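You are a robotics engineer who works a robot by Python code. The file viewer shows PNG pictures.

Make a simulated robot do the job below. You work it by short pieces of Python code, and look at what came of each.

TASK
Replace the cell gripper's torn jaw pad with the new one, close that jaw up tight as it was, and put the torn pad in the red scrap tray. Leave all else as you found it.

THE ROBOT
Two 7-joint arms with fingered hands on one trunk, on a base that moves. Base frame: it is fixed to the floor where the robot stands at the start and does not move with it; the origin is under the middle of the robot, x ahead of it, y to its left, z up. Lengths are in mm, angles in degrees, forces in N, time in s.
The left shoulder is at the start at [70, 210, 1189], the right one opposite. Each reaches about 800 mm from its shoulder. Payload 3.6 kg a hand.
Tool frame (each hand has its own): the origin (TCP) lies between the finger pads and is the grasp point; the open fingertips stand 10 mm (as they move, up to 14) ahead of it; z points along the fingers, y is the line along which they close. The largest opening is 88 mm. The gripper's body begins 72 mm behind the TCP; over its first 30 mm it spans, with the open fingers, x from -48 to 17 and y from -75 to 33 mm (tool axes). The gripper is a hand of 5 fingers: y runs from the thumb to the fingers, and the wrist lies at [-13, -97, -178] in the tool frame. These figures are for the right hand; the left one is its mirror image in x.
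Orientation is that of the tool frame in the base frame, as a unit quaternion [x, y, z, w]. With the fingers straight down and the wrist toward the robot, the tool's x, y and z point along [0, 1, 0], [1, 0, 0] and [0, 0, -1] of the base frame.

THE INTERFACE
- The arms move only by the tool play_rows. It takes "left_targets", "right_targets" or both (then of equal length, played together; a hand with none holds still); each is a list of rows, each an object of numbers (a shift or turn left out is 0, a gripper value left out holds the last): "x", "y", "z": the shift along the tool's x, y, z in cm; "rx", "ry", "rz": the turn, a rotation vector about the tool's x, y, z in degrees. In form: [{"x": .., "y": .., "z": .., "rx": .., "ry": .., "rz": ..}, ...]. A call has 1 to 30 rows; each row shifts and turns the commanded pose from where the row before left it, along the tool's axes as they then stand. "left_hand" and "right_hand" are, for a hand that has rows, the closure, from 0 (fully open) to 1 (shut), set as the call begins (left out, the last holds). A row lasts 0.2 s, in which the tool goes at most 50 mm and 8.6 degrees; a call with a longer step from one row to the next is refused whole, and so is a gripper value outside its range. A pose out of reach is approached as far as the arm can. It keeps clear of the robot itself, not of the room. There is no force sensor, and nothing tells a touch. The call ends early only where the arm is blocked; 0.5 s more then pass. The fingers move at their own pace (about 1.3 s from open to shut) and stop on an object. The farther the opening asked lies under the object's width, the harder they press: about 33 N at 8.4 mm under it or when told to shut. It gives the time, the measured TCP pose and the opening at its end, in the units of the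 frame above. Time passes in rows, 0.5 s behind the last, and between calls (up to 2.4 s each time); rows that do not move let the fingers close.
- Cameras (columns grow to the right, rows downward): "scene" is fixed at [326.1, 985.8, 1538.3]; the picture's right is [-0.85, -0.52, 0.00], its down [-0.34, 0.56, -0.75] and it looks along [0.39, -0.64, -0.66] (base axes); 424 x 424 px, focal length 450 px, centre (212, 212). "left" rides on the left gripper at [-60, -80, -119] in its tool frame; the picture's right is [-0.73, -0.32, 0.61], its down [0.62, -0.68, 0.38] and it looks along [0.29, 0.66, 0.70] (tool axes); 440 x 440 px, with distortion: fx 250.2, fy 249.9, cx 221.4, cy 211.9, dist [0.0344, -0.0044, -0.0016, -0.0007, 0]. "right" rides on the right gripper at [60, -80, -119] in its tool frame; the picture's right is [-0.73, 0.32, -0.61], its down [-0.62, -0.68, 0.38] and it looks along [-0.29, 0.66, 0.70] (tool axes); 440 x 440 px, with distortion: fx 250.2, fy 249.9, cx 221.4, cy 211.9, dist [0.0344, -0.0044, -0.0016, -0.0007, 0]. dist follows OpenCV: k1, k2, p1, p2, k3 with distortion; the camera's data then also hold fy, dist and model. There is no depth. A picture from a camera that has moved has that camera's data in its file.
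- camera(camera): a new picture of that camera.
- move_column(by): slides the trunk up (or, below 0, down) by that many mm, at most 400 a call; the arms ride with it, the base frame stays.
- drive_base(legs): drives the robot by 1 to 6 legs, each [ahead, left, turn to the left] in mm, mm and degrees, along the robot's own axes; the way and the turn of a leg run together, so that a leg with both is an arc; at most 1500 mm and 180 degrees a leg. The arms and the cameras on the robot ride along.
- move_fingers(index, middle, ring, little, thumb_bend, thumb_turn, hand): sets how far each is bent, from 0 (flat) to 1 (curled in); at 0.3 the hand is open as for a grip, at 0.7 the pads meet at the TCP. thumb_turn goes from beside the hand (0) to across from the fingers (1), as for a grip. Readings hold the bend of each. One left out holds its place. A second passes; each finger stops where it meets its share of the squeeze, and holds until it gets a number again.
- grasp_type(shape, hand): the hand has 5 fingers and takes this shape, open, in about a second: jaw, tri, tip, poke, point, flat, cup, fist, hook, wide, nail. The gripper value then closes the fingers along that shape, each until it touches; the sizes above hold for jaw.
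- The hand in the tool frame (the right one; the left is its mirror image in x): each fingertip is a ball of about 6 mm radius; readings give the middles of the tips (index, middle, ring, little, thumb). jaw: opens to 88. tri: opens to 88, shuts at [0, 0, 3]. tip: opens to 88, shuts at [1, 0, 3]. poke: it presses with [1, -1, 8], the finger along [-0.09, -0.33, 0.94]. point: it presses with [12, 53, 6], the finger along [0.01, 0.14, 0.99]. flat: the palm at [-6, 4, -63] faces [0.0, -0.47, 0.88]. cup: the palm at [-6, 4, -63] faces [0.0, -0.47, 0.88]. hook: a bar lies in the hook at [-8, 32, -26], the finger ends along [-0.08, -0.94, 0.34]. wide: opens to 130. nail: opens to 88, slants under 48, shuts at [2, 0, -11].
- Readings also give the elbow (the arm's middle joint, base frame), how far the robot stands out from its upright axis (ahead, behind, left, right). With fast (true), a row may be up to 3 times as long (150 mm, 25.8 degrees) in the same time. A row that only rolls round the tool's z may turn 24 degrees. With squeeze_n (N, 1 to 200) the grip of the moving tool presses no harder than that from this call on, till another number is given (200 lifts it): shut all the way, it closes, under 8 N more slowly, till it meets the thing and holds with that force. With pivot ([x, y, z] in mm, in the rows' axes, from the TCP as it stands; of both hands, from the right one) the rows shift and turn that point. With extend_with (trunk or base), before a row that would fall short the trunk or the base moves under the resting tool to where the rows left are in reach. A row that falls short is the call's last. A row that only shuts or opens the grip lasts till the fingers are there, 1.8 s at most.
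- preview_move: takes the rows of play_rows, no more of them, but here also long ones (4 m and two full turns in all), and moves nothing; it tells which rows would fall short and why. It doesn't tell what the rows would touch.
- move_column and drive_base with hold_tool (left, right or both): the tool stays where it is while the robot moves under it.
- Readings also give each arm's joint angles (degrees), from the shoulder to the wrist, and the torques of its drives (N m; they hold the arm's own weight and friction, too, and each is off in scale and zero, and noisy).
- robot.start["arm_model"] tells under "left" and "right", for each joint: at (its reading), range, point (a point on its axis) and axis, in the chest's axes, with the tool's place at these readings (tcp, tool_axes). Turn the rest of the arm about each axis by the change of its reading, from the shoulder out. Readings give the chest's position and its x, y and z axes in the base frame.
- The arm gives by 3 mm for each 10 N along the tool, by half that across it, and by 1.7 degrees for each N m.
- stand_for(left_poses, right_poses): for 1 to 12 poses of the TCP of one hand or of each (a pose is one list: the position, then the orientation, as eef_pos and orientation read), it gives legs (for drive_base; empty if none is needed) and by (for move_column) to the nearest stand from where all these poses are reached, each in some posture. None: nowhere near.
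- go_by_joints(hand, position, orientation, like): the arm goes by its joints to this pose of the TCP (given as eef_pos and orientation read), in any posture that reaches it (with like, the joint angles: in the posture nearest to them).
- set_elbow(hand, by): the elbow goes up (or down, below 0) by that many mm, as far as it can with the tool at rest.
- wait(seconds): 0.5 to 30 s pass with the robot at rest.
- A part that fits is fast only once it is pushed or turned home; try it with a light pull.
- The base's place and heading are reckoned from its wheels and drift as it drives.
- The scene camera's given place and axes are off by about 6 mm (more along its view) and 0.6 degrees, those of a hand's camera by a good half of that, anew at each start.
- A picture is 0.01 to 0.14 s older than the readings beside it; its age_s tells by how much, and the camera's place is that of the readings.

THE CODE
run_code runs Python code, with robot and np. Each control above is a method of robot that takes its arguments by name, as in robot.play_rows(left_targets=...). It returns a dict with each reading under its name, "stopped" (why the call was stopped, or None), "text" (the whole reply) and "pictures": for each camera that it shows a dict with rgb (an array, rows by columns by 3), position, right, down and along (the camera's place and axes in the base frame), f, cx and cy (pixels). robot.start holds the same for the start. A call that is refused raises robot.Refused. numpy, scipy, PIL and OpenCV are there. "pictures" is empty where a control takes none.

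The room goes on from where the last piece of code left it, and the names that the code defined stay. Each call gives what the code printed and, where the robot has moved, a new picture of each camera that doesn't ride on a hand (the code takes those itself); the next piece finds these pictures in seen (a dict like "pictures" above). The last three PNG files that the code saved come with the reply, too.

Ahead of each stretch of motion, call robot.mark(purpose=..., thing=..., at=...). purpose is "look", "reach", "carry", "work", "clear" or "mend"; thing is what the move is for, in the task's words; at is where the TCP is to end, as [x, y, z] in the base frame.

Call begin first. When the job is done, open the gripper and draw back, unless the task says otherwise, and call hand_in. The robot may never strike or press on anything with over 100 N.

Request:
begin()

```text
The code runs in /workdir/runs/start0.
clock: 0.0
left_eef_pos: [392.7, 401.6, 1108.0]
left_orientation: [0.707, 0.707, 0.0, 0.0]
left_grip_width: 87.6
left_shape: jaw
left_bend: [0.3, 0.3, 0.3, 0.3, 0.3, 0.97]
left_fingertips: [[-5.8, 49.5, 2.6], [8.3, 49.9, 3.1], [22.6, 50.0, -0.4], [35.9, 47.6, -16.7], [-0.5, -50.8, 0.6]]
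left_joint angles: [35.9, 119.0, -30.8, 127.6, 97.7, -48.4, 26.7]
left_joint torques: [2.72, 8.2, 5.2, -2.95, -0.11, 0.66, -0.1]
left_elbow: [10.8, 485.1, 1315.0]
right_eef_pos: [468.6, 75.7, 1081.1]
right_orientation: [0.707, 0.707, 0.001, 0.0]
right_grip_width: 87.6
right_shape: jaw
right_bend: [0.3, 0.3, 0.3, 0.3, 0.3, 0.97]
right_fingertips: [[4.5, 48.9, 1.9], [-8.9, 49.8, 3.1], [-23.5, 50.1, 0.0], [-35.7, 48.3, -16.2], [-0.1, -49.0, 0.6]]
right_joint angles: [114.9, 8.3, -101.3, 105.3, 74.7, -80.9, 99.6]
right_joint torques: [11.58, 1.68, 3.87, -2.03, -0.32, -0.17, -0.15]
right_elbow: [351.7, -225.1, 1313.6]
trunk travel left (down, up): [-725.0, 215.0]
robot x, y, heading: [-1.4, 2.7, 0.1]
stands out: [532.0, 267.0, 561.0, 283.0]
chest position: [1.4, 2.6, 1189.2]
chest axes: [[1.0, 0.0, -0.002], [0.0, 1.0, -0.0017], [0.002, 0.0017, 1.0]]
at 0 s; pictures: scene
```

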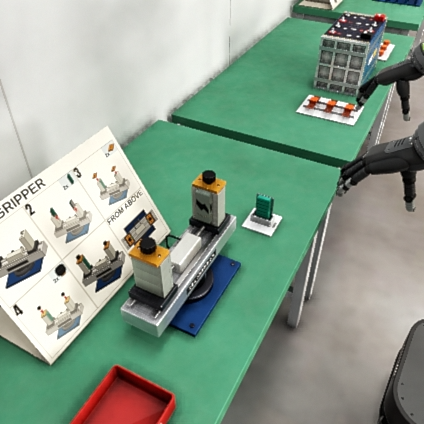

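```python
from PIL import Image
import cv2, json
print({k:v for k,v in robot.start.items() if k not in('pictures','text')})
def save(p,name,scale=2,crop=None):
    im=Image.fromarray(np.asarray(p['rgb']).astype(np.uint8))
    if crop: im=im.crop(crop)
    im=im.resize((int(im.width*scale),int(im.height*scale)),Image.LANCZOS)
    im.save(name)
P={}
for c in ['scene','left','right']:
    r=robot.camera(camera=c)
    P[c]=r['pictures'][c]
    print(c,{k:v for k,v in P[c].items() if k!='rgb'})
save(P['scene'],'s.png',3);save(P['left'],'l.png',2);save(P['right'],'r.png',2)
```

```text
{'stopped': None, 'clock': 0.0, 'left_eef_pos': [392.7, 401.6, 1108.0], 'left_orientation': [0.707, 0.707, 0.0, 0.0], 'left_grip_width': 87.6, 'left_shape': 'jaw', 'left_bend': [0.3, 0.3, 0.3, 0.3, 0.3, 0.97], 'left_fingertips': [[-5.8, 49.5, 2.6], [8.3, 49.9, 3.1], [22.6, 50.0, -0.4], [35.9, 47.6, -16.7], [-0.5, -50.8, 0.6]], 'left_joint angles': [35.9, 119.0, -30.8, 127.6, 97.7, -48.4, 26.7], 'left_joint torques': [2.72, 8.2, 5.2, -2.95, -0.11, 0.66, -0.1], 'left_elbow': [10.8, 485.1, 1315.0], 'right_eef_pos': [468.6, 75.7, 1081.1], 'right_orientation': [0.707, 0.707, 0.001, 0.0], 'right_grip_width': 87.6, 'right_shape': 'jaw', 'right_bend': [0.3, 0.3, 0.3, 0.3, 0.3, 0.97], 'right_fingertips': [[4.5, 48.9, 1.9], [-8.9, 49.8, 3.1], [-23.5, 50.1, 0.0], [-35.7, 48.3, -16.2], [-0.1, -49.0, 0.6]], 'right_joint angles': [114.9, 8.3, -101.3, 105.3, 74.7, -80.9, 99.6], 'right_joint torques': [11.58, 1.68, 3.87, -2.03, -0.32, -0.17, -0.15], 'right_elbow': [351.7, -225.1, 1313.6], 'trunk travel left (down, up)': [-725.0, 215.0], 'robot x, y, heading': [-1.4, 2.7, 0.1], 'stands out': [532.0, 267.0, 561.0, 283.0], 'chest position': [1.4, 2.6, 1189.2], 'chest axes': [[1.0, 0.0, -0.002], [0.0, 1.0, -0.0017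], [0.002, 0.0017, 1.0]], 'arm_model': {'left': {'at': [35.89, 118.99, -30.77, 127.56, 97.69, -48.42, 26.74], 'range': [[-66.0, 170.0], [-23.0, 147.0], [-147.0, 147.0], [2.0, 144.0], [-164.0, 164.0], [-81.0, 81.0], [-172.0, 172.0]], 'point': [[67.6, 140.4, 0.5], [67.6, 208.3, 0.6], [41.4, 288.8, 36.8], [8.1, 483.7, 125.5], [105.5, 476.9, 125.4], [290.3, 410.2, 100.4], [323.6, 410.3, 56.6]], 'axis': [[0.0, -1.0, -0.0017], [0.809, -0.001, 0.5878], [0.2849, -0.8741, -0.3935], [0.028, 0.4179, -0.9081], [-0.9332, 0.3365, 0.1261], [-0.3588, -0.8922, -0.2743], [-0.6042, -0.002, 0.7968]], 'slides': [False, False, False, False, False, False, False], 'tcp': [387.7, 398.1, -77.2], 'tool_axes': [[0.0004, 1.0, 0.0027], [1.0, -0.0004, 0.003], [0.003, 0.0027, -1.0]]}, 'right': {'at': [114.86, 8.26, -101.28, 105.26, 74.71, -80.86, 99.56], 'range': [[-66.0, 170.0], [-23.0, 147.0], [-147.0, 147.0], [2.0, 144.0], [-164.0, 164.0], [-81.0, 81.0], [-172.0, 172.0]], 'point': [[67.6, -144.3, 0.0], [67.6, -212.3, -0.1], [150.2, -225.5, 38.4], [349.0, -228.3, 124.6], [372.7, -134.1, 114.8], [366.1, 58.9, 70.8], [399.3, 59.0, 27.0]], 'axis': [[0.0, -1.0, -0.0017], [0.4221, 0.0015, -0.9065], [0.8971, -0.1444, 0.4175], [-0.3885, 0.1921, 0.9012], [-0.0333, 0.9745, -0.2221], [0.7858, 0.1628, 0.5966], [0.6044, 0.0022, -0.7967]], 'slides': [False, False, False, False, False, False, False], 'tcp': [463.6, 72.0, -106.7], 'tool_axes': [[0.0013, 1.0, 0.0037], [1.0, -0.0013, 0.0033], [0.0033, 0.0037, -1.0]]}}}
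scene {'position': array([ 326.1,  985.8, 1538.3]), 'right': array([-0.8536, -0.521 ,  0.    ]), 'down': array([-0.3431,  0.5622, -0.7525]), 'along': array([ 0.392 , -0.6423, -0.6586]), 'f': 450.1, 'cx': 212.0, 'cy': 212.0, 'age_s': 0.101}
left {'position': array([ 312.9,  341.5, 1229.3]), 'right': array([-0.3238, -0.7264, -0.6062]), 'down': array([-0.6821,  0.6233, -0.3824]), 'along': array([ 0.6556,  0.2897, -0.6973]), 'f': 250.2, 'cx': 221.4, 'cy': 211.9, 'fy': 249.9, 'dist': array([ 0.0344, -0.0044, -0.0016, -0.0007,  0.    ]), 'model': 'radial', 'age_s': 0.078}
right {'position': array([ 388.6,  136.2, 1198.8]), 'right': array([ 0.3228, -0.7271,  0.606 ]), 'down': array([-0.6831, -0.6221, -0.3825]), 'along': array([ 0.6551, -0.2905, -0.6975]), 'f': 250.2, 'cx': 221.4, 'cy': 211.9, 'fy': 249.9, 'dist': array([ 0.0344, -0.0044, -0.0016, -0.0007,  0.    ]), 'model': 'radial', 'age_s': 0.1}
at 0 s; pictures: s.png, l.png, r.png
```

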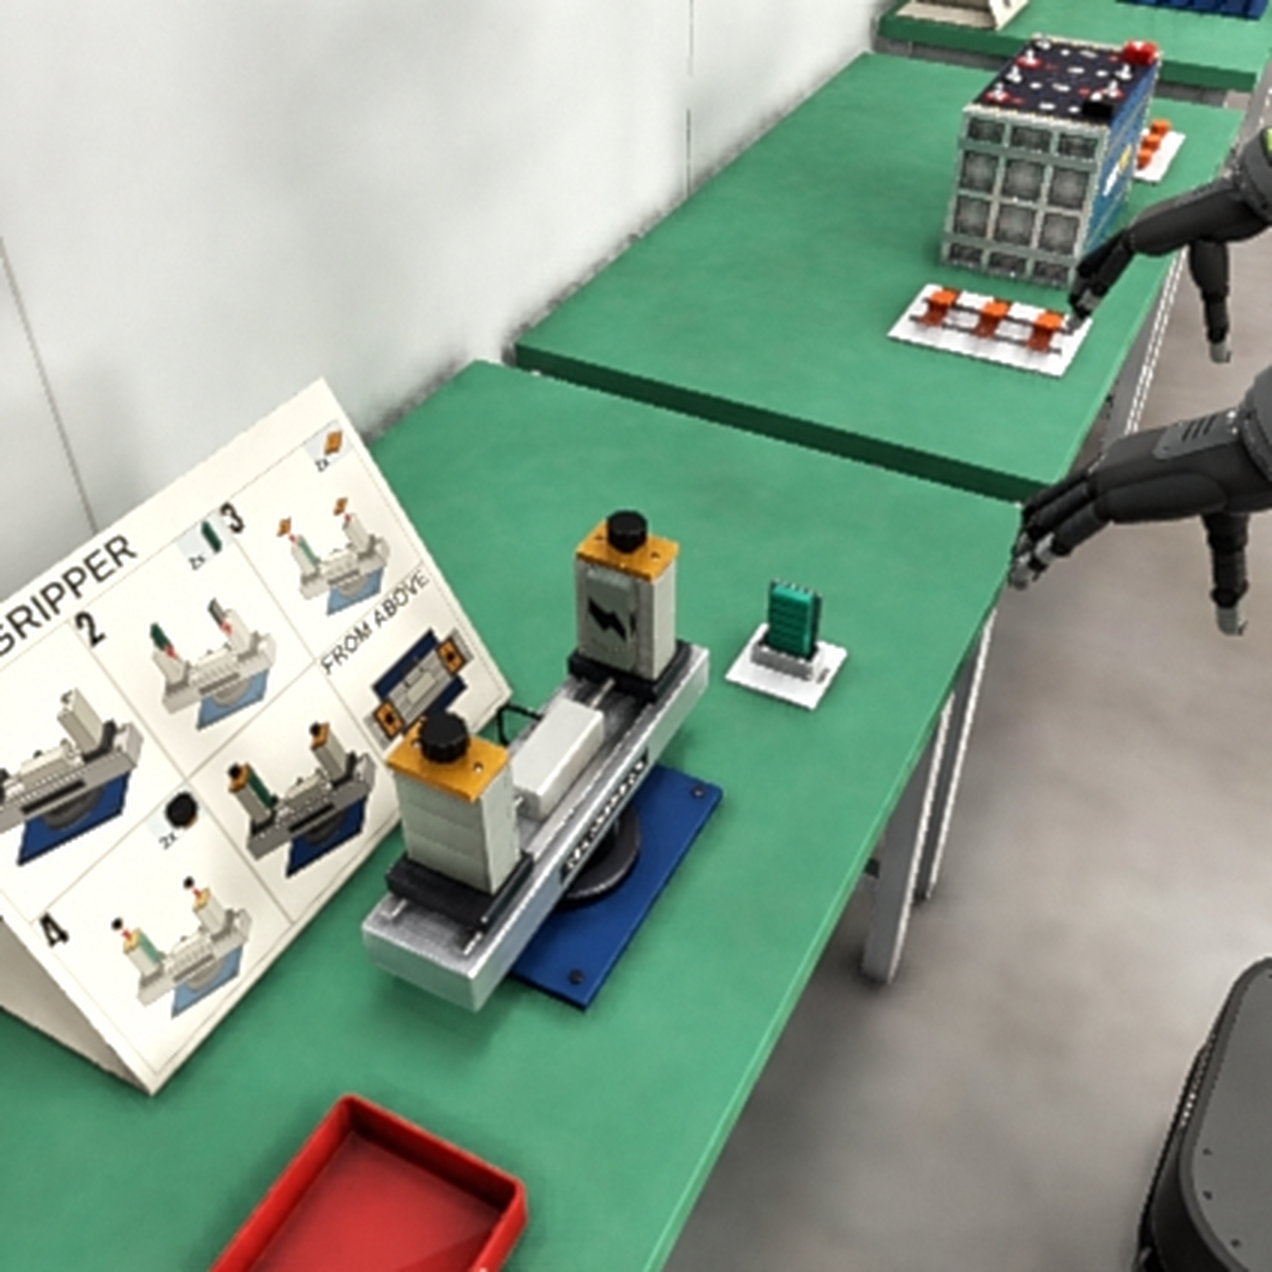

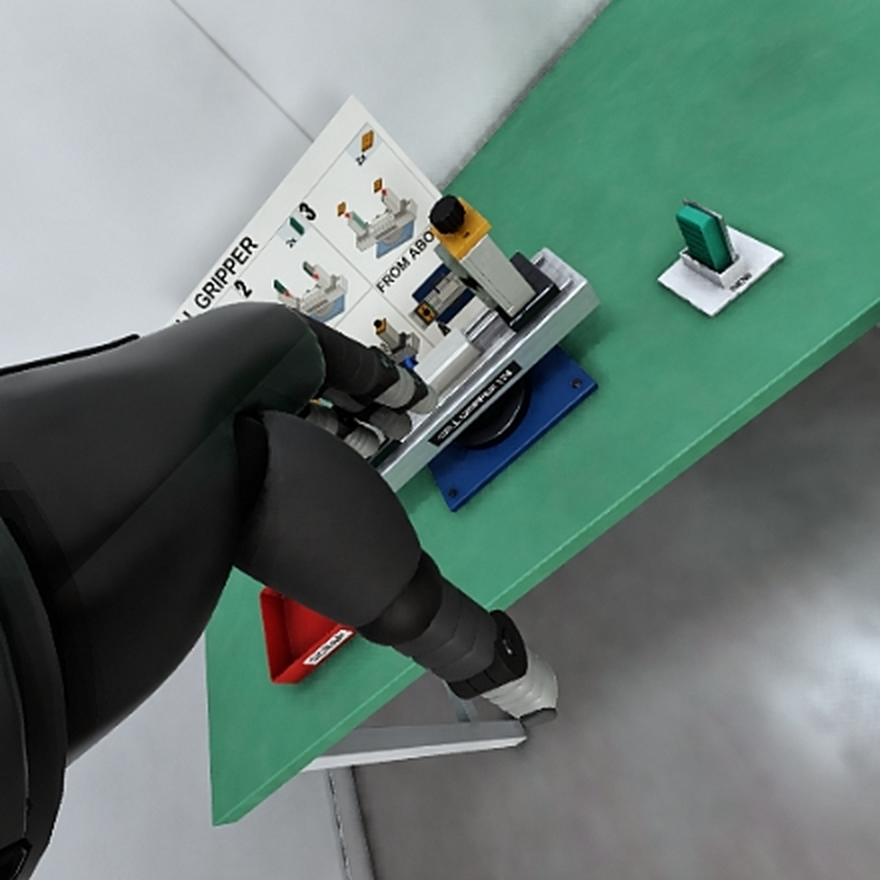

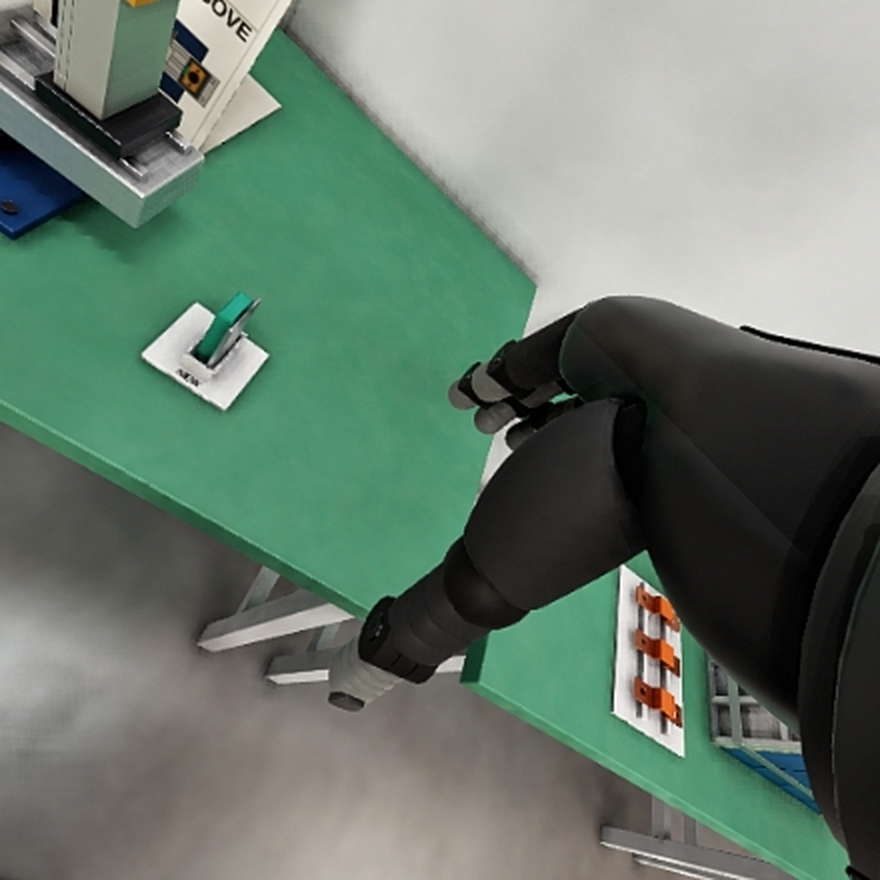

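```python
save(P['scene'],'a.png',6,(0,120,180,370));save(P['scene'],'b.png',9,(180,160,300,250));save(P['left'],'c.png',6,(100,40,400,240))
```

```text
at 0 s; pictures: a.png, b.png, c.png
```

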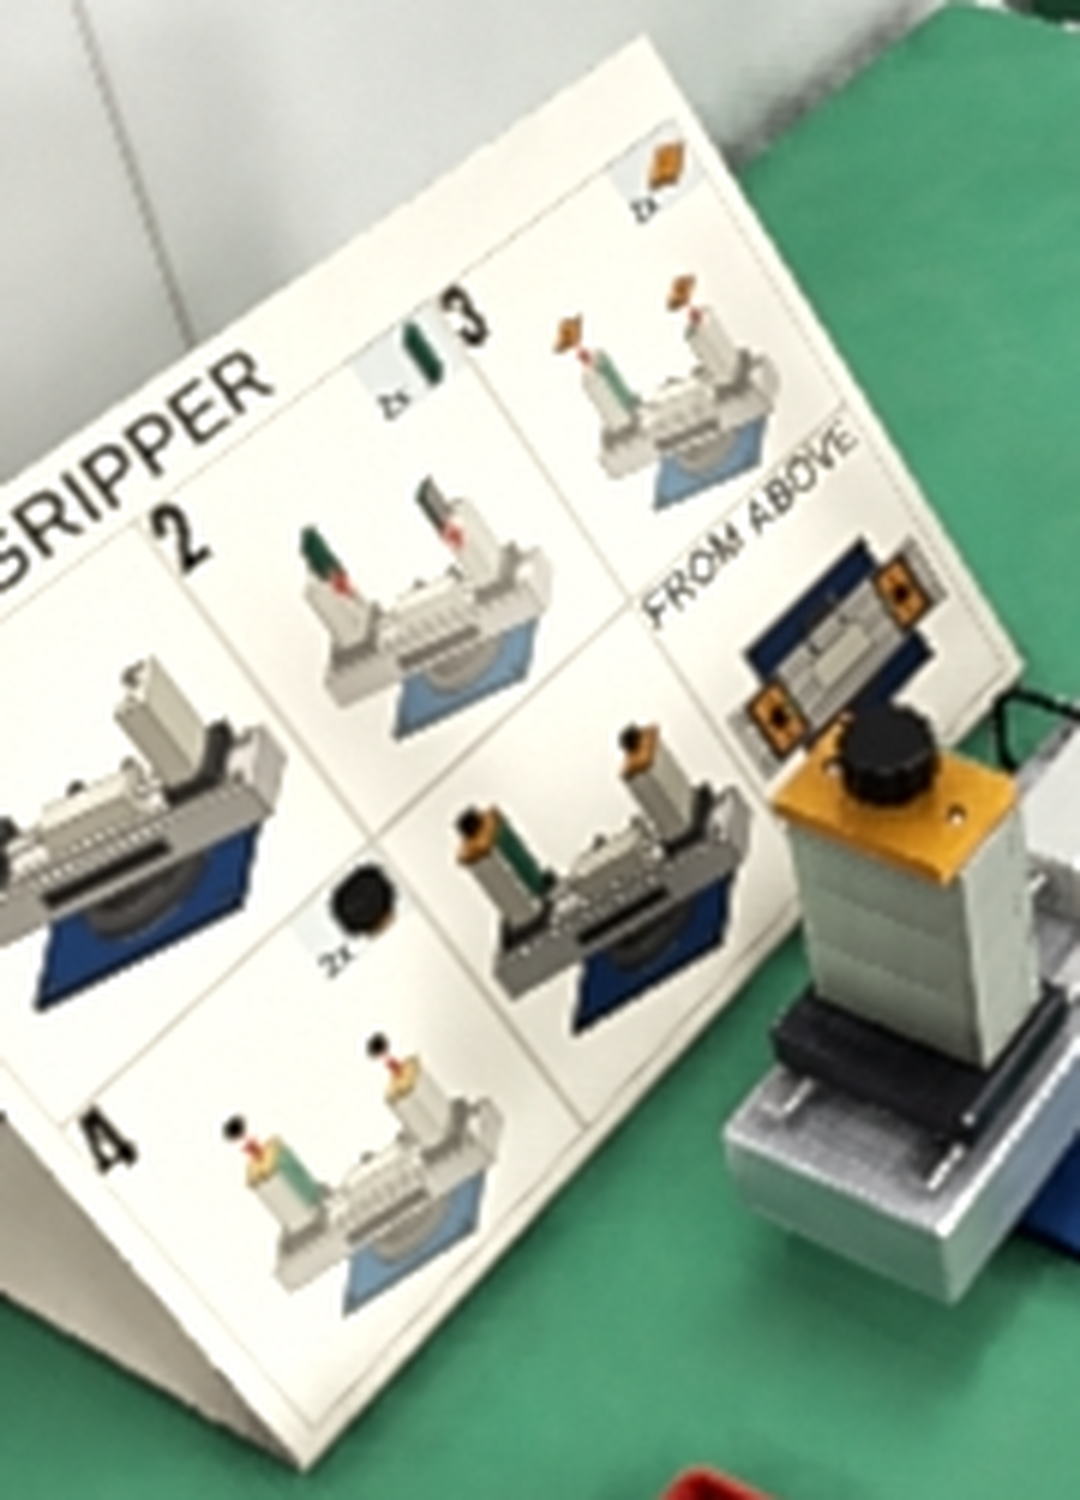

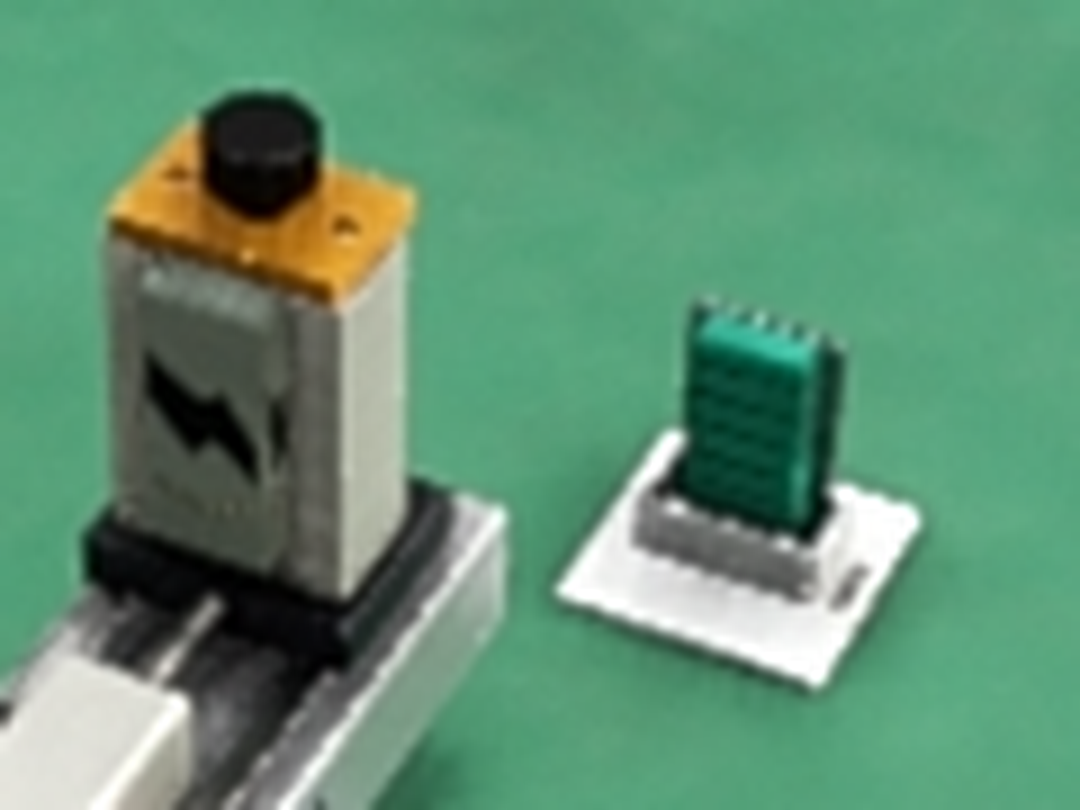

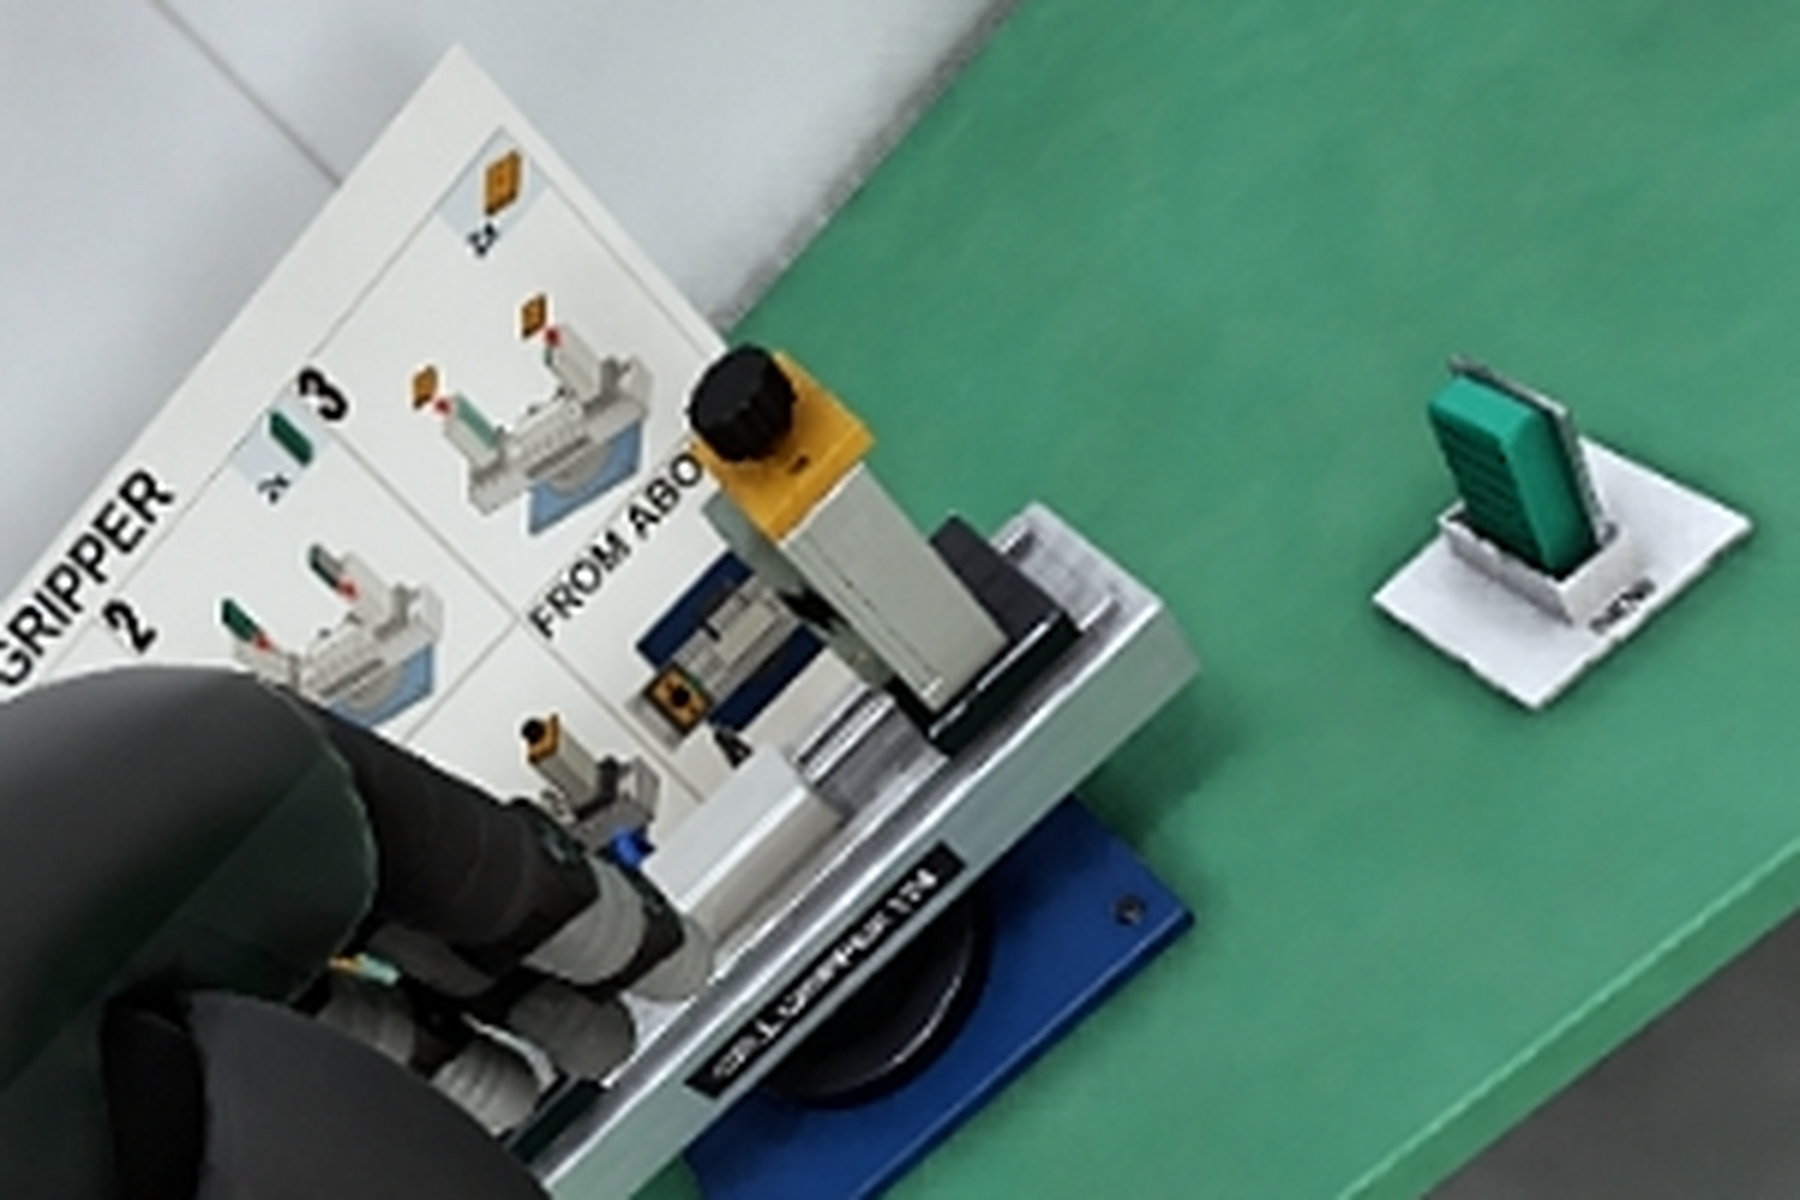

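```python
from scipy.spatial.transform import Rotation as Rot
from scipy.optimize import least_squares
np.set_printoptions(precision=2,suppress=True,linewidth=150)
def camR(p):
    M=np.array([p['right'],p['down'],p['along']],float).T
    u,s,vt=np.linalg.svd(M); return u@vt
def Kd(p):
    return np.array([[p['f'],0,p['cx']],[0,p.get('fy',p['f']),p['cy']],[0,0,1.]]),np.array(p.get('dist',np.zeros(5)),float)
def ray(p,uv):
    K,d=Kd(p)
    x=cv2.undistortPoints(np.array([[uv]],float),K,d)[0,0]
    v=camR(p)@np.array([x[0],x[1],1.]); return np.array(p['position'],float),v/np.linalg.norm(v)
def proj(p,X):
    K,d=Kd(p); X=np.atleast_2d(np.array(X,float))
    Xc=(X-np.array(p['position']))@camR(p)
    return cv2.projectPoints(Xc,np.zeros(3),np.zeros(3),K,d)[0][:,0]
def tri(obs):
    A=np.zeros((3,3));b=np.zeros(3)
    for p,uv in obs:
        o,v=ray(p,uv);M=np.eye(3)-np.outer(v,v);A+=M;b+=M@o
    X=np.linalg.solve(A,b)
    return X,[np.round(proj(p,X)[0]-uv,1) for p,uv in obs]
def onz(p,uv,z):
    o,v=ray(p,uv);return o+v*(z-o[2])/v[2]
S,L,R_=P['scene'],P['left'],P['right']
# px convention: (zoomed/scale + crop) -0.5
def z(u,v,s,c=(0,0)): return (u/s+c[0]-.5,v/s+c[1]-.5)
sb=lambda u,v:z(u,v,9,(180,160)); lc=lambda u,v:z(u,v,6,(100,40)); r2=lambda u,v:z(u,v,2); s3=lambda u,v:z(u,v,3)
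print('knob top',tri([(S,sb(262,125)),(L,lc(735,388))]))
print('cap near-inner top',tri([(S,sb(335,285)),(L,lc(775,525))]))
print('cap near-outer top',tri([(S,sb(415,192)),(L,lc(872,432))]))
print('card corners')
print(tri([(S,sb(820,688)),(L,lc(1535,712)),(R_,r2(141,355))]))
print(tri([(S,sb(922,518)),(L,lc(1752,523)),(R_,r2(225,410))]))
print(tri([(S,sb(556,594)),(L,lc(1372,600)),(R_,r2(196,302))]))
print('blue corner',tri([(S,s3(722,790)),(L,lc(1195,918)),(R_,r2(13,236))]))
print('blue corner2',tri([(S,s3(585,1003)),(L,r2(452,510))]))
print('pad top near back',tri([(S,sb(843,345)),(L,lc(1565,412))]))
print('pad top far back',tri([(S,sb(697,300)),(L,lc(1452,360)),(R_,r2(260,298))]))
print('rail near outer top',tri([(S,sb(505,512)),(L,lc(1165,603)),(R_,r2(143,197))]))
```

```text
knob top (array([721.69, 352.22, 994.27]), [array([-0.3, -1.8]), array([0.7, 2.2])])
cap near-inner top (array([692.9 , 368.32, 971.06]), [array([-0.5, -1.9]), array([0.8, 2.3])])
cap near-outer top (array([693.08, 331.26, 971.66]), [array([-0.3, -1.2]), array([0.5, 1.6])])
card corners
(array([620.6 , 232.46, 769.36]), [array([-1.2, -1.9]), array([-0.9,  1.2]), array([-1.6,  2.4])])
(array([625.59, 154.65, 770.18]), [array([-1., -2.]), array([-1.1,  1.8]), array([-1.,  2.])])
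(array([698.94, 237.66, 770.74]), [array([-0.9, -1.9]), array([-0.6,  1.4]), array([-0.9,  1.7])])
blue corner (array([638.78, 353.  , 772.13]), [array([-0.8, -1.4]), array([-0.8,  0.5]), array([-1.2,  2.2])])
blue corner2 (array([623.86, 567.82, 774.17]), [array([-0.9, -1.3]), array([0.5, 1.3])])
pad top near back (array([642.27, 184.12, 844.92]), [array([-0.5, -1.2]), array([0.5, 1.8])])
pad top far back (array([684.31, 190.95, 850.58]), [array([-0.8, -2.1]), array([-0.6,  1.7]), array([-1.3,  1.7])])
rail near outer top (array([685.1 , 296.64, 852.96]), [array([-0.7, -2.2]), array([-0.8,  1.6]), array([-0.9,  2.2])])
at 0 s; pictures: none, as the robot has not moved
```

```python
zt=767
for n,uv in dict(edge1=(1020,505),edge2=(650,1265),backcorner=(478,362),cardfl=(152,1093),cardfr=(512,695)).items(): print(n,onz(S,s3(*uv),zt))
print('edgeL',onz(L,r2(878,300),zt),onz(L,r2(500,597),zt),onz(L,r2(214,822),zt))
print('card top',tri([(S,s3(322,377)),(L,lc(458,42))]))
print('other knob',onz(S,s3(443,728),994))
for uv in [(348,1097),(524,1187),(490,1268),(215,1268)]: print('tray',onz(S,s3(*uv),800))
for uv in [(262,590),(275,683),(352,630)]: print('trayL',onz(L,r2(*uv),800))
AM=robot.start['arm_model']
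def fk(hand,q):
    m=AM[hand];Rm=np.eye(3);t=np.zeros(3);pts=[]
    for i in range(7):
        a=np.array(m['axis'][i]);a=a/np.linalg.norm(a);p=np.array(m['point'][i])
        pts.append(Rm@p+t)
        Ri=Rot.from_rotvec(a*np.radians(q[i]-m['at'][i])).as_matrix()
        t=t+Rm@(p-Ri@p);Rm=Rm@Ri
    return Rm@np.array(m['tcp'])+t, Rm@np.array(m['tool_axes']).T, np.array(pts)
for h in['left','right']:
    print(fk(h,AM[h]['at'])[:2])
```

```text
edge1 [ 568.65 -128.79  767.  ]
edge2 [497.96 690.62 767.  ]
backcorner [1185.61  -76.23  767.  ]
cardfl [819.07 761.5  767.  ]
cardfr [836.17 349.3  767.  ]
edgeL [538.75 144.1  767.  ] [511.36 559.33 767.  ] [ 485.56 1045.    767.  ]
card top (array([ 987.98,  351.88, 1026.42]), [array([-0.1, -2.1]), array([0.8, 2.3])])
other knob [703.77 579.26 994.  ]
tray [696.   711.92 800.  ]
tray [574.14 702.87 800.  ]
tray [563.72 749.76 800.  ]
tray [690.79 827.32 800.  ]
trayL [702.34 878.67 800.  ]
trayL [570.57 870.14 800.  ]
trayL [564.77 732.49 800.  ]
(array([387.7, 398.1, -77.2]), array([[ 0.,  1.,  0.],
       [ 1., -0.,  0.],
       [ 0.,  0., -1.]]))
(array([ 463.6,   72. , -106.7]), array([[ 0.,  1.,  0.],
       [ 1., -0.,  0.],
       [ 0.,  0., -1.]]))
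at 0 s; pictures: none, as the robot has not moved
```

```python
R0=np.array([[0,1,0],[1,0,0],[0,0,-1.]])
def Rz(a): return Rot.from_euler('z',a,degrees=True).as_matrix()
def Ry(a): return Rot.from_euler('y',a,degrees=True).as_matrix()
def Rx(a): return Rot.from_euler('x',a,degrees=True).as_matrix()
def fkJ(hand,q):
    m=AM[hand];Rm=np.eye(3);t=np.zeros(3);pts=[];ax=[]
    for i in range(7):
        a=np.array(m['axis'][i]);a=a/np.linalg.norm(a);p=np.array(m['point'][i])
        pts.append(Rm@p+t);ax.append(Rm@a)
        th=np.radians(q[i]-m['at'][i]);Kx=np.array([[0,-a[2],a[1]],[a[2],0,-a[0]],[-a[1],a[0],0]])
        Ri=np.eye(3)+np.sin(th)*Kx+(1-np.cos(th))*Kx@Kx
        t=t+Rm@(p-Ri@p);Rm=Rm@Ri
    X=Rm@np.array(m['tcp'])+t;pts=np.array(pts);ax=np.array(ax)
    J=np.vstack([np.cross(ax,X-pts).T,200*ax.T])*np.pi/180
    return X,Rm@np.array(m['tool_axes']).T,J,pts
def ik(hand,X,Rt,q0,it=60,null=0.05):
    rg=np.array(AM[hand]['range']);lo,hi=rg[:,0]+3,rg[:,1]-3;q=np.clip(np.array(q0,float),lo,hi);mid=rg.mean(1);hw=(rg[:,1]-rg[:,0])/2
    for k in range(it):
        x,Rm,J,pts=fkJ(hand,q)
        e=np.r_[X-x,200*Rot.from_matrix(Rt@Rm.T).as_rotvec()]
        free=np.ones(7)
        for _ in range(3):
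            Jf=J*free;Jp=Jf.T@np.linalg.inv(Jf@Jf.T+0.02*np.eye(6))
            u=(q-mid)/hw;dq=Jp@e+(np.eye(7)-Jp@Jf)@(-u**3*hw*null*free)*(k<it-10)
            bad=((q+dq>hi)&(q>=hi-1e-6))|((q+dq<lo)&(q<=lo+1e-6))
            if not (bad&(free>0)).any():break
            free[bad]=0
        dq*=min(1,10/max(1e-9,abs(dq).max()));q=np.clip(q+dq,lo,hi)
    x,Rm,J,pts=fkJ(hand,q);e=np.r_[X-x,200*Rot.from_matrix(Rt@Rm.T).as_rotvec()]
    return q,np.linalg.norm(e),pts
def yawrange(hand,X,y0):
    q,e,_=ik(hand,X,Rz(y0)@R0,AM[hand]['at'],100)
    if e>2: return None
    out=[]
    for s in(-1,1):
        qq=q.copy();y=y0
        while abs(y-y0)<260:
            q2,e,_=ik(hand,X,Rz(y+s*10)@R0,qq,22)
            if e>2 or abs(q2-qq).max()>45:break
            qq=q2;y+=s*10
        out.append(y)
    return out
import time;t0=time.time()
for dz in(-200,-300,-400):
  for x in(420,500,580):
    print(dz,x,[(y,yawrange('right',np.array([x,y,dz]),60)) for y in(-250,-150,-50,50)])
print(time.time()-t0)
```

```text
-200 420 [(-250, [-40, 140]), (-150, [-100, 160]), (-50, [-100, 170]), (50, [-60, 160])]
-200 500 [(-250, [-70, 120]), (-150, [-80, 130]), (-50, [-80, 140]), (50, [-60, 140])]
-200 580 [(-250, [-80, 100]), (-150, [-70, 110]), (-50, [-70, 110]), (50, [-50, 110])]
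-300 420 [(-250, [-10, 170]), (-150, [-70, 230]), (-50, [-80, 210]), (50, [-60, 180])]
-300 500 [(-250, [-90, 140]), (-150, [-90, 150]), (-50, [-90, 150]), (50, [-60, 140])]
-300 580 [(-250, [-90, 100]), (-150, [-80, 110]), (-50, [-70, 120]), (50, [-50, 110])]
-400 420 [(-250, [-20, 220]), (-150, [0, 230]), (-50, [-60, 230]), (50, [-50, 180])]
-400 500 [(-250, [-120, 140]), (-150, [-110, 150]), (-50, [-90, 150]), (50, [-50, 130])]
-400 580 [(-250, [-100, 90]), (-150, [-90, 100]), (-50, [-70, 100]), (50, [-20, 90])]
29.38086748123169
at 0 s; pictures: none, as the robot has not moved
```

```python
for by in(280,320,360):
  for bx in (180,220):
    print('base',bx,by)
    for n,X,tl in[('torn',(720,378,955),0),('torn',(720,378,955),25),('new',(660,200,840),0),('new',(660,200,840),25),('tray',(630,790,820),0)]:
        Xr=Rz(-4)@(np.array(X,float)-[bx,by,1189])
        q,e,pts=ik('left',Xr,Rx(-tl)@R0,AM['left']['at'],100)
        print('  ',n,tl,Xr,q.round(),round(e,1),pts[3].round())
print(robot.stand_for(left_poses=[[660,200,840,.707,.707,0,0],[630,790,820,.707,.707,0,0],[720,378,955,.707,.707,0,0]],right_poses=[[720,352,988,*Rot.from_matrix(Rz(a)@R0).as_quat()] for a in(-40,50,130)]))
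```

```text
base 180 280
   torn 0 [ 545.52   60.09 -234.  ] [-63. 144.  49. 116.  54. -45.  97.] 59.2 [309. 371. 103.]
   torn 25 [ 545.52   60.09 -234.  ] [-63. 144.  42. 113.  41. -26. 121.] 26.1 [309. 373. 100.]
   new 0 [ 473.25 -113.29 -349.  ] [-63. 144.  44. 131.  31. -37. 124.] 218.2 [309. 372. 101.]
   new 25 [ 473.25 -113.29 -349.  ] [-63. 144.  40. 131.  15. -32. 149.] 196.5 [308. 373.  99.]
   tray 0 [ 484.48  477.37 -369.  ] [ 18.  76. -41.  89.  67. -32.  15.] 0.0 [118. 502. -79.]
base 220 280
   torn 0 [ 505.62   62.88 -234.  ] [-63. 144.  50. 122.  52. -51. 102.] 45.6 [309. 370. 103.]
   torn 25 [ 505.62   62.88 -234.  ] [-63. 144.  42. 120.  35. -32. 128.] 9.4 [309. 373. 100.]
   new 0 [ 433.35 -110.5  -349.  ] [-63. 144.  45. 131.  42. -35. 116.] 210.6 [309. 372. 101.]
   new 25 [ 433.35 -110.5  -349.  ] [-63. 144.  40. 134.  14. -33. 151.] 188.0 [308. 374.  99.]
   tray 0 [ 444.58  480.16 -369.  ] [ 15.  85. -47.  96.  64. -24.  24.] 0.0 [ 99. 512. -38.]
base 180 320
   torn 0 [ 542.73   20.19 -234.  ] [-63. 144.  51. 118.  53. -44.  99.] 85.0 [309. 370. 104.]
   torn 25 [ 542.73   20.19 -234.  ] [-63. 144.  45. 116.  40. -27. 123.] 52.2 [309. 372. 101.]
   new 0 [ 470.46 -153.19 -349.  ] [-63. 144.  46. 131.  34. -35. 123.] 246.9 [309. 372. 102.]
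   new 25 [ 470.46 -153.19 -349.  ] [-63. 144.  43. 126.  26. -22. 139.] 225.5 [309. 372. 100.]
   tray 0 [ 481.69  437.46 -369.  ] [ 19.  76. -42.  96.  56. -35.  28.] 0.0 [118. 501. -81.]
base 220 320
   torn 0 [ 502.83   22.98 -234.  ] [-63. 144.  52. 123.  52. -49. 103.] 72.0 [309. 370. 104.]
   torn 25 [ 502.83   22.98 -234.  ] [-63. 144.  45. 121.  36. -32. 128.] 36.6 [309. 372. 101.]
   new 0 [ 430.56 -150.4  -349.  ] [-63. 144.  47. 132.  42. -34. 117.] 239.8 [309. 371. 102.]
   new 25 [ 430.56 -150.4  -349.  ] [-63. 144.  43. 130.  25. -24. 141.] 217.4 [309. 372. 100.]
   tray 0 [ 441.79  440.25 -369.  ] [ 15.  85. -47. 103.  50. -28.  40.] 0.0 [100. 512. -42.]
base 180 360
   torn 0 [ 539.94  -19.71 -234.  ] [-63. 144.  53. 119.  53. -43. 101.] 111.8 [309. 370. 105.]
   torn 25 [ 539.94  -19.71 -234.  ] [-63. 144.  47. 118.  40. -28. 124.] 79.8 [309. 371. 102.]
   new 0 [ 467.67 -193.09 -349.  ] [-63. 144.  48. 132.  33. -35. 125.] 276.9 [309. 371. 102.]
   new 25 [ 467.67 -193.09 -349.  ] [-63. 144.  45. 127.  28. -22. 139.] 255.6 [309. 372. 101.]
   tray 0 [ 478.9   397.56 -369.  ] [ 19.  74. -42. 102.  46. -40.  38.] 0.0 [121. 498. -91.]
base 220 360
   torn 0 [ 500.04  -16.92 -234.  ] [-63. 144.  53. 124.  52. -47. 105.] 99.5 [309. 370. 105.]
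   torn 25 [ 500.04  -16.92 -234.  ] [-63. 144.  47. 123.  37. -32. 128.] 65.1 [309. 371. 102.]
   new 0 [ 427.77 -190.3  -349.  ] [-63. 144.  47. 136.  31. -38. 128.] 270.0 [309. 371. 102.]
   new 25 [ 427.77 -190.3  -349.  ] [-63. 144.  45. 131.  25. -25. 142.] 247.4 [309. 372. 101.]
   tray 0 [ 439.    400.35 -369.  ] [ 14.  82. -46. 110.  40. -34.  49.] 0.0 [103. 510. -54.]
{'stopped': None, 'text': 'legs: [[300.0, 300.0, 0.0]]\nby: 100.0', 'legs': [[300.0, 300.0, 0.0]], 'by': 100.0, 'pictures': {}}
at 0 s; pictures: scene
```

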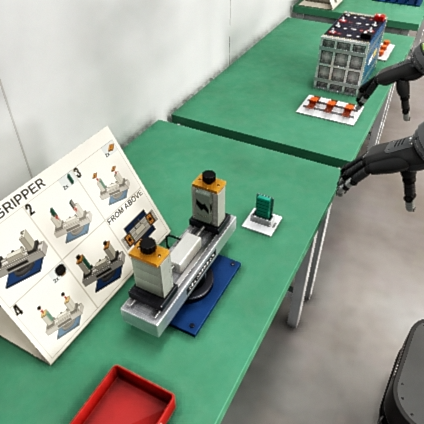

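```python
print(fk('left',AM['right']['at'])[:2])
qs=[70,30,-60,100,60,-50,70]
for by in(240,280,320):
  for bx in (220,):
    print('base',bx,by)
    for n,X,tl in[('torn',(720,378,955),0),('torn',(720,378,955),25),('torn up',(720,378,1060),0),('torn up',(720,378,1060),25),('new',(660,200,840),0),('new',(660,200,840),25),('tray',(630,790,820),0)]:
      for cz in (1189,1289):
        Xr=Rz(-4)@(np.array(X,float)-[bx,by,cz])
        q,e,pts=ik('left',Xr,Rx(-tl)@R0,qs,100)
        print('  ',n,tl,Xr,q.round(),round(e,1),pts[3].round())
```

```text
(array([ 463.45,  -75.72, -106.96]), array([[-0.,  1.,  0.],
       [ 1.,  0., -0.],
       [-0.,  0., -1.]]))
base 220 240
   torn 0 [ 508.41  102.79 -234.  ] [ 84.  42. -93. 117.  46. -78.  82.] 0.0 [315. 390. -28.]
   torn 0 [ 508.41  102.79 -334.  ] [ 53.  38. -75. 110.  26. -78.  71.] 0.0 [ 279.  376. -148.]
   torn 25 [ 508.41  102.79 -234.  ] [ 53.  50. -61. 119.  46. -63.  73.] 0.0 [ 248.  429. -117.]
   torn 25 [ 508.41  102.79 -334.  ] [ 34.  44. -53. 111.  34. -55.  66.] 0.0 [ 214.  405. -187.]
   torn up 0 [ 508.41  102.79 -129.  ] [105.  41. -99. 118.  65. -78.  80.] 0.0 [309. 389.  63.]
   torn up 0 [ 508.41  102.79 -229.  ] [ 85.  42. -94. 118.  46. -78.  82.] 0.0 [315. 390. -23.]
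   torn up 25 [ 508.41  102.79 -129.  ] [ 77.  53. -70. 121.  62. -67.  77.] 0.0 [270. 438. -35.]
   torn up 25 [ 508.41  102.79 -229.  ] [ 54.  51. -62. 119.  46. -63.  74.] 0.0 [ 249.  430. -113.]
   new 0 [ 436.14  -70.6  -349.  ] [  84.    4. -117.  103.   41.  -78.  116.] 0.0 [373. 203. -43.]
   new 0 [ 436.14  -70.6  -449.  ] [  56.    7. -104.   89.   18.  -78.  101.] 0.0 [ 320.  218. -176.]
   new 25 [ 436.14  -70.6  -349.  ] [ 24.  15. -57. 111.   5. -74.  72.] 0.0 [ 204.  264. -270.]
   new 25 [ 436.14  -70.6  -449.  ] [ 13.  11. -52.  96.  -2. -56.  66.] 0.0 [ 154.  243. -293.]
   tray 0 [ 447.37  520.06 -369.  ] [ 19.  85. -50.  88.  83. -22.   4.] 0.0 [101. 512. -39.]
   tray 0 [ 447.37  520.06 -469.  ] [ 10.  68. -40.  71.  84. -20. -11.] 0.0 [ 113.  485. -126.]
base 220 280
   torn 0 [ 505.62   62.88 -234.  ] [ 89.  34. -99. 115.  47. -78.  89.] 0.0 [338. 356.  -9.]
   torn 0 [ 505.62   62.88 -334.  ] [ 63.  33. -88. 108.  28. -78.  81.] 0.0 [ 313.  350. -121.]
   torn 25 [ 505.62   62.88 -234.  ] [ 55.  44. -64. 119.  41. -67.  78.] 0.0 [ 271.  403. -125.]
   torn 25 [ 505.62   62.88 -334.  ] [ 34.  38. -55. 110.  29. -60.  68.] 0.0 [ 227.  377. -202.]
   torn up 0 [ 505.62   62.88 -129.  ] [ 108.   34. -101.  115.   66.  -78.   86.] 0.0 [327. 355.  78.]
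   torn up 0 [ 505.62   62.88 -229.  ] [  90.   34. -100.  115.   48.  -78.   89.] 0.0 [338. 356.  -5.]
   torn up 25 [ 505.62   62.88 -129.  ] [ 80.  47. -73. 121.  59. -70.  83.] 0.0 [296. 413. -32.]
   torn up 25 [ 505.62   62.88 -229.  ] [ 56.  44. -64. 119.  42. -67.  79.] 0.0 [ 272.  404. -121.]
   new 0 [ 433.35 -110.5  -349.  ] [  84.   -3. -116.   96.   43.  -78.  115.] 0.0 [369. 164. -45.]
   new 0 [ 433.35 -110.5  -449.  ] [  56.   -0. -104.   82.   19.  -78.  101.] 0.0 [ 319.  178. -175.]
   new 25 [ 433.35 -110.5  -349.  ] [ 23.   7. -58. 107.   1. -75.  72.] 0.0 [ 204.  224. -275.]
   new 25 [ 433.35 -110.5  -449.  ] [ 14.   4. -54.  91.  -6. -56.  68.] 0.0 [ 158.  208. -294.]
   tray 0 [ 444.58  480.16 -369.  ] [ 20.  86. -53.  96.  64. -23.  25.] 0.0 [100. 513. -36.]
   tray 0 [ 444.58  480.16 -469.  ] [ 19.  72. -57.  80.  60. -16.  21.] 0.0 [ 121.  492. -106.]
base 220 320
   torn 0 [ 502.83   22.98 -234.  ] [  92.   26. -103.  112.   50.  -78.   94.] 0.0 [356. 317.   5.]
   torn 0 [ 502.83   22.98 -334.  ] [ 70.  26. -96. 105.  31. -78.  89.] 0.0 [ 338.  315. -101.]
   torn 25 [ 502.83   22.98 -234.  ] [ 57.  37. -67. 117.  38. -70.  82.] 0.0 [ 291.  374. -132.]
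   torn 25 [ 502.83   22.98 -334.  ] [ 35.  31. -56. 109.  24. -63.  71.] 0.0 [ 239.  347. -215.]
   torn up 0 [ 502.83   22.98 -129.  ] [ 109.   26. -102.  112.   67.  -78.   90.] 0.0 [341. 318.  90.]
   torn up 0 [ 502.83   22.98 -229.  ] [  93.   26. -103.  112.   50.  -78.   94.] 0.0 [356. 317.  10.]
   torn up 25 [ 502.83   22.98 -129.  ] [ 82.  40. -76. 119.  56. -72.  89.] 0.0 [319. 384. -27.]
   torn up 25 [ 502.83   22.98 -229.  ] [ 58.  38. -67. 118.  39. -71.  83.] 0.0 [ 294.  374. -127.]
   new 0 [ 430.56 -150.4  -349.  ] [  82.  -10. -115.   88.   46.  -78.  114.] 0.0 [361. 127. -50.]
   new 0 [ 430.56 -150.4  -449.  ] [  54.   -8. -102.   73.   18.  -78.   98.] 0.0 [ 306.  140. -182.]
   new 25 [ 430.56 -150.4  -349.  ] [ 24.   0. -59. 101.  -3. -75.  72.] 0.0 [ 204.  186. -275.]
   new 25 [ 430.56 -150.4  -449.  ] [ 15.  -2. -55.  85. -10. -56.  70.] 0.0 [ 164.  174. -290.]
   tray 0 [ 441.79  440.25 -369.  ] [ 20.  85. -53. 103.  50. -27.  41.] 0.0 [101. 512. -40.]
   tray 0 [ 441.79  440.25 -469.  ] [ 15.  71. -54.  88.  40. -21.  40.] 0.0 [ 117.  491. -112.]
at 0 s; pictures: none, as the robot has not moved
```

```python
def show(r,keys=('clock','stopped','left_eef_pos','left_orientation','left_grip_width','right_eef_pos','right_orientation','right_grip_width','left_joint angles','right_joint angles','robot x, y, heading','chest position')):
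    for k in keys:
        if k in r: print(k,r[k])
robot.mark(purpose='reach',thing="knob of the torn pad's jaw",at=[684,357,1081])
r=robot.drive_base(legs=[[230,240,4]])
show(r); last=r
def cam(c):
    r=robot.camera(camera=c); return r['pictures'][c]
L1=cam('left');R1=cam('right');S1=cam('scene')
save(L1,'l.png',2.5);save(R1,'r.png',2.5)
```

```text
clock 2.6
stopped None
left_eef_pos [589.7, 671.1, 1107.2]
left_orientation [0.682, 0.732, -0.002, -0.001]
left_grip_width 87.6
right_eef_pos [686.1, 350.9, 1079.6]
right_orientation [0.683, 0.73, -0.002, 0.0]
right_grip_width 87.6
left_joint angles [35.8, 118.9, -30.7, 127.5, 97.8, -48.5, 26.6]
right_joint angles [114.8, 8.2, -101.3, 105.2, 74.8, -80.9, 99.5]
robot x, y, heading [227.1, 240.7, 4.0]
chest position [228.3, 245.0, 1189.3]
at 3 s; pictures: scene, l.png, r.png
```

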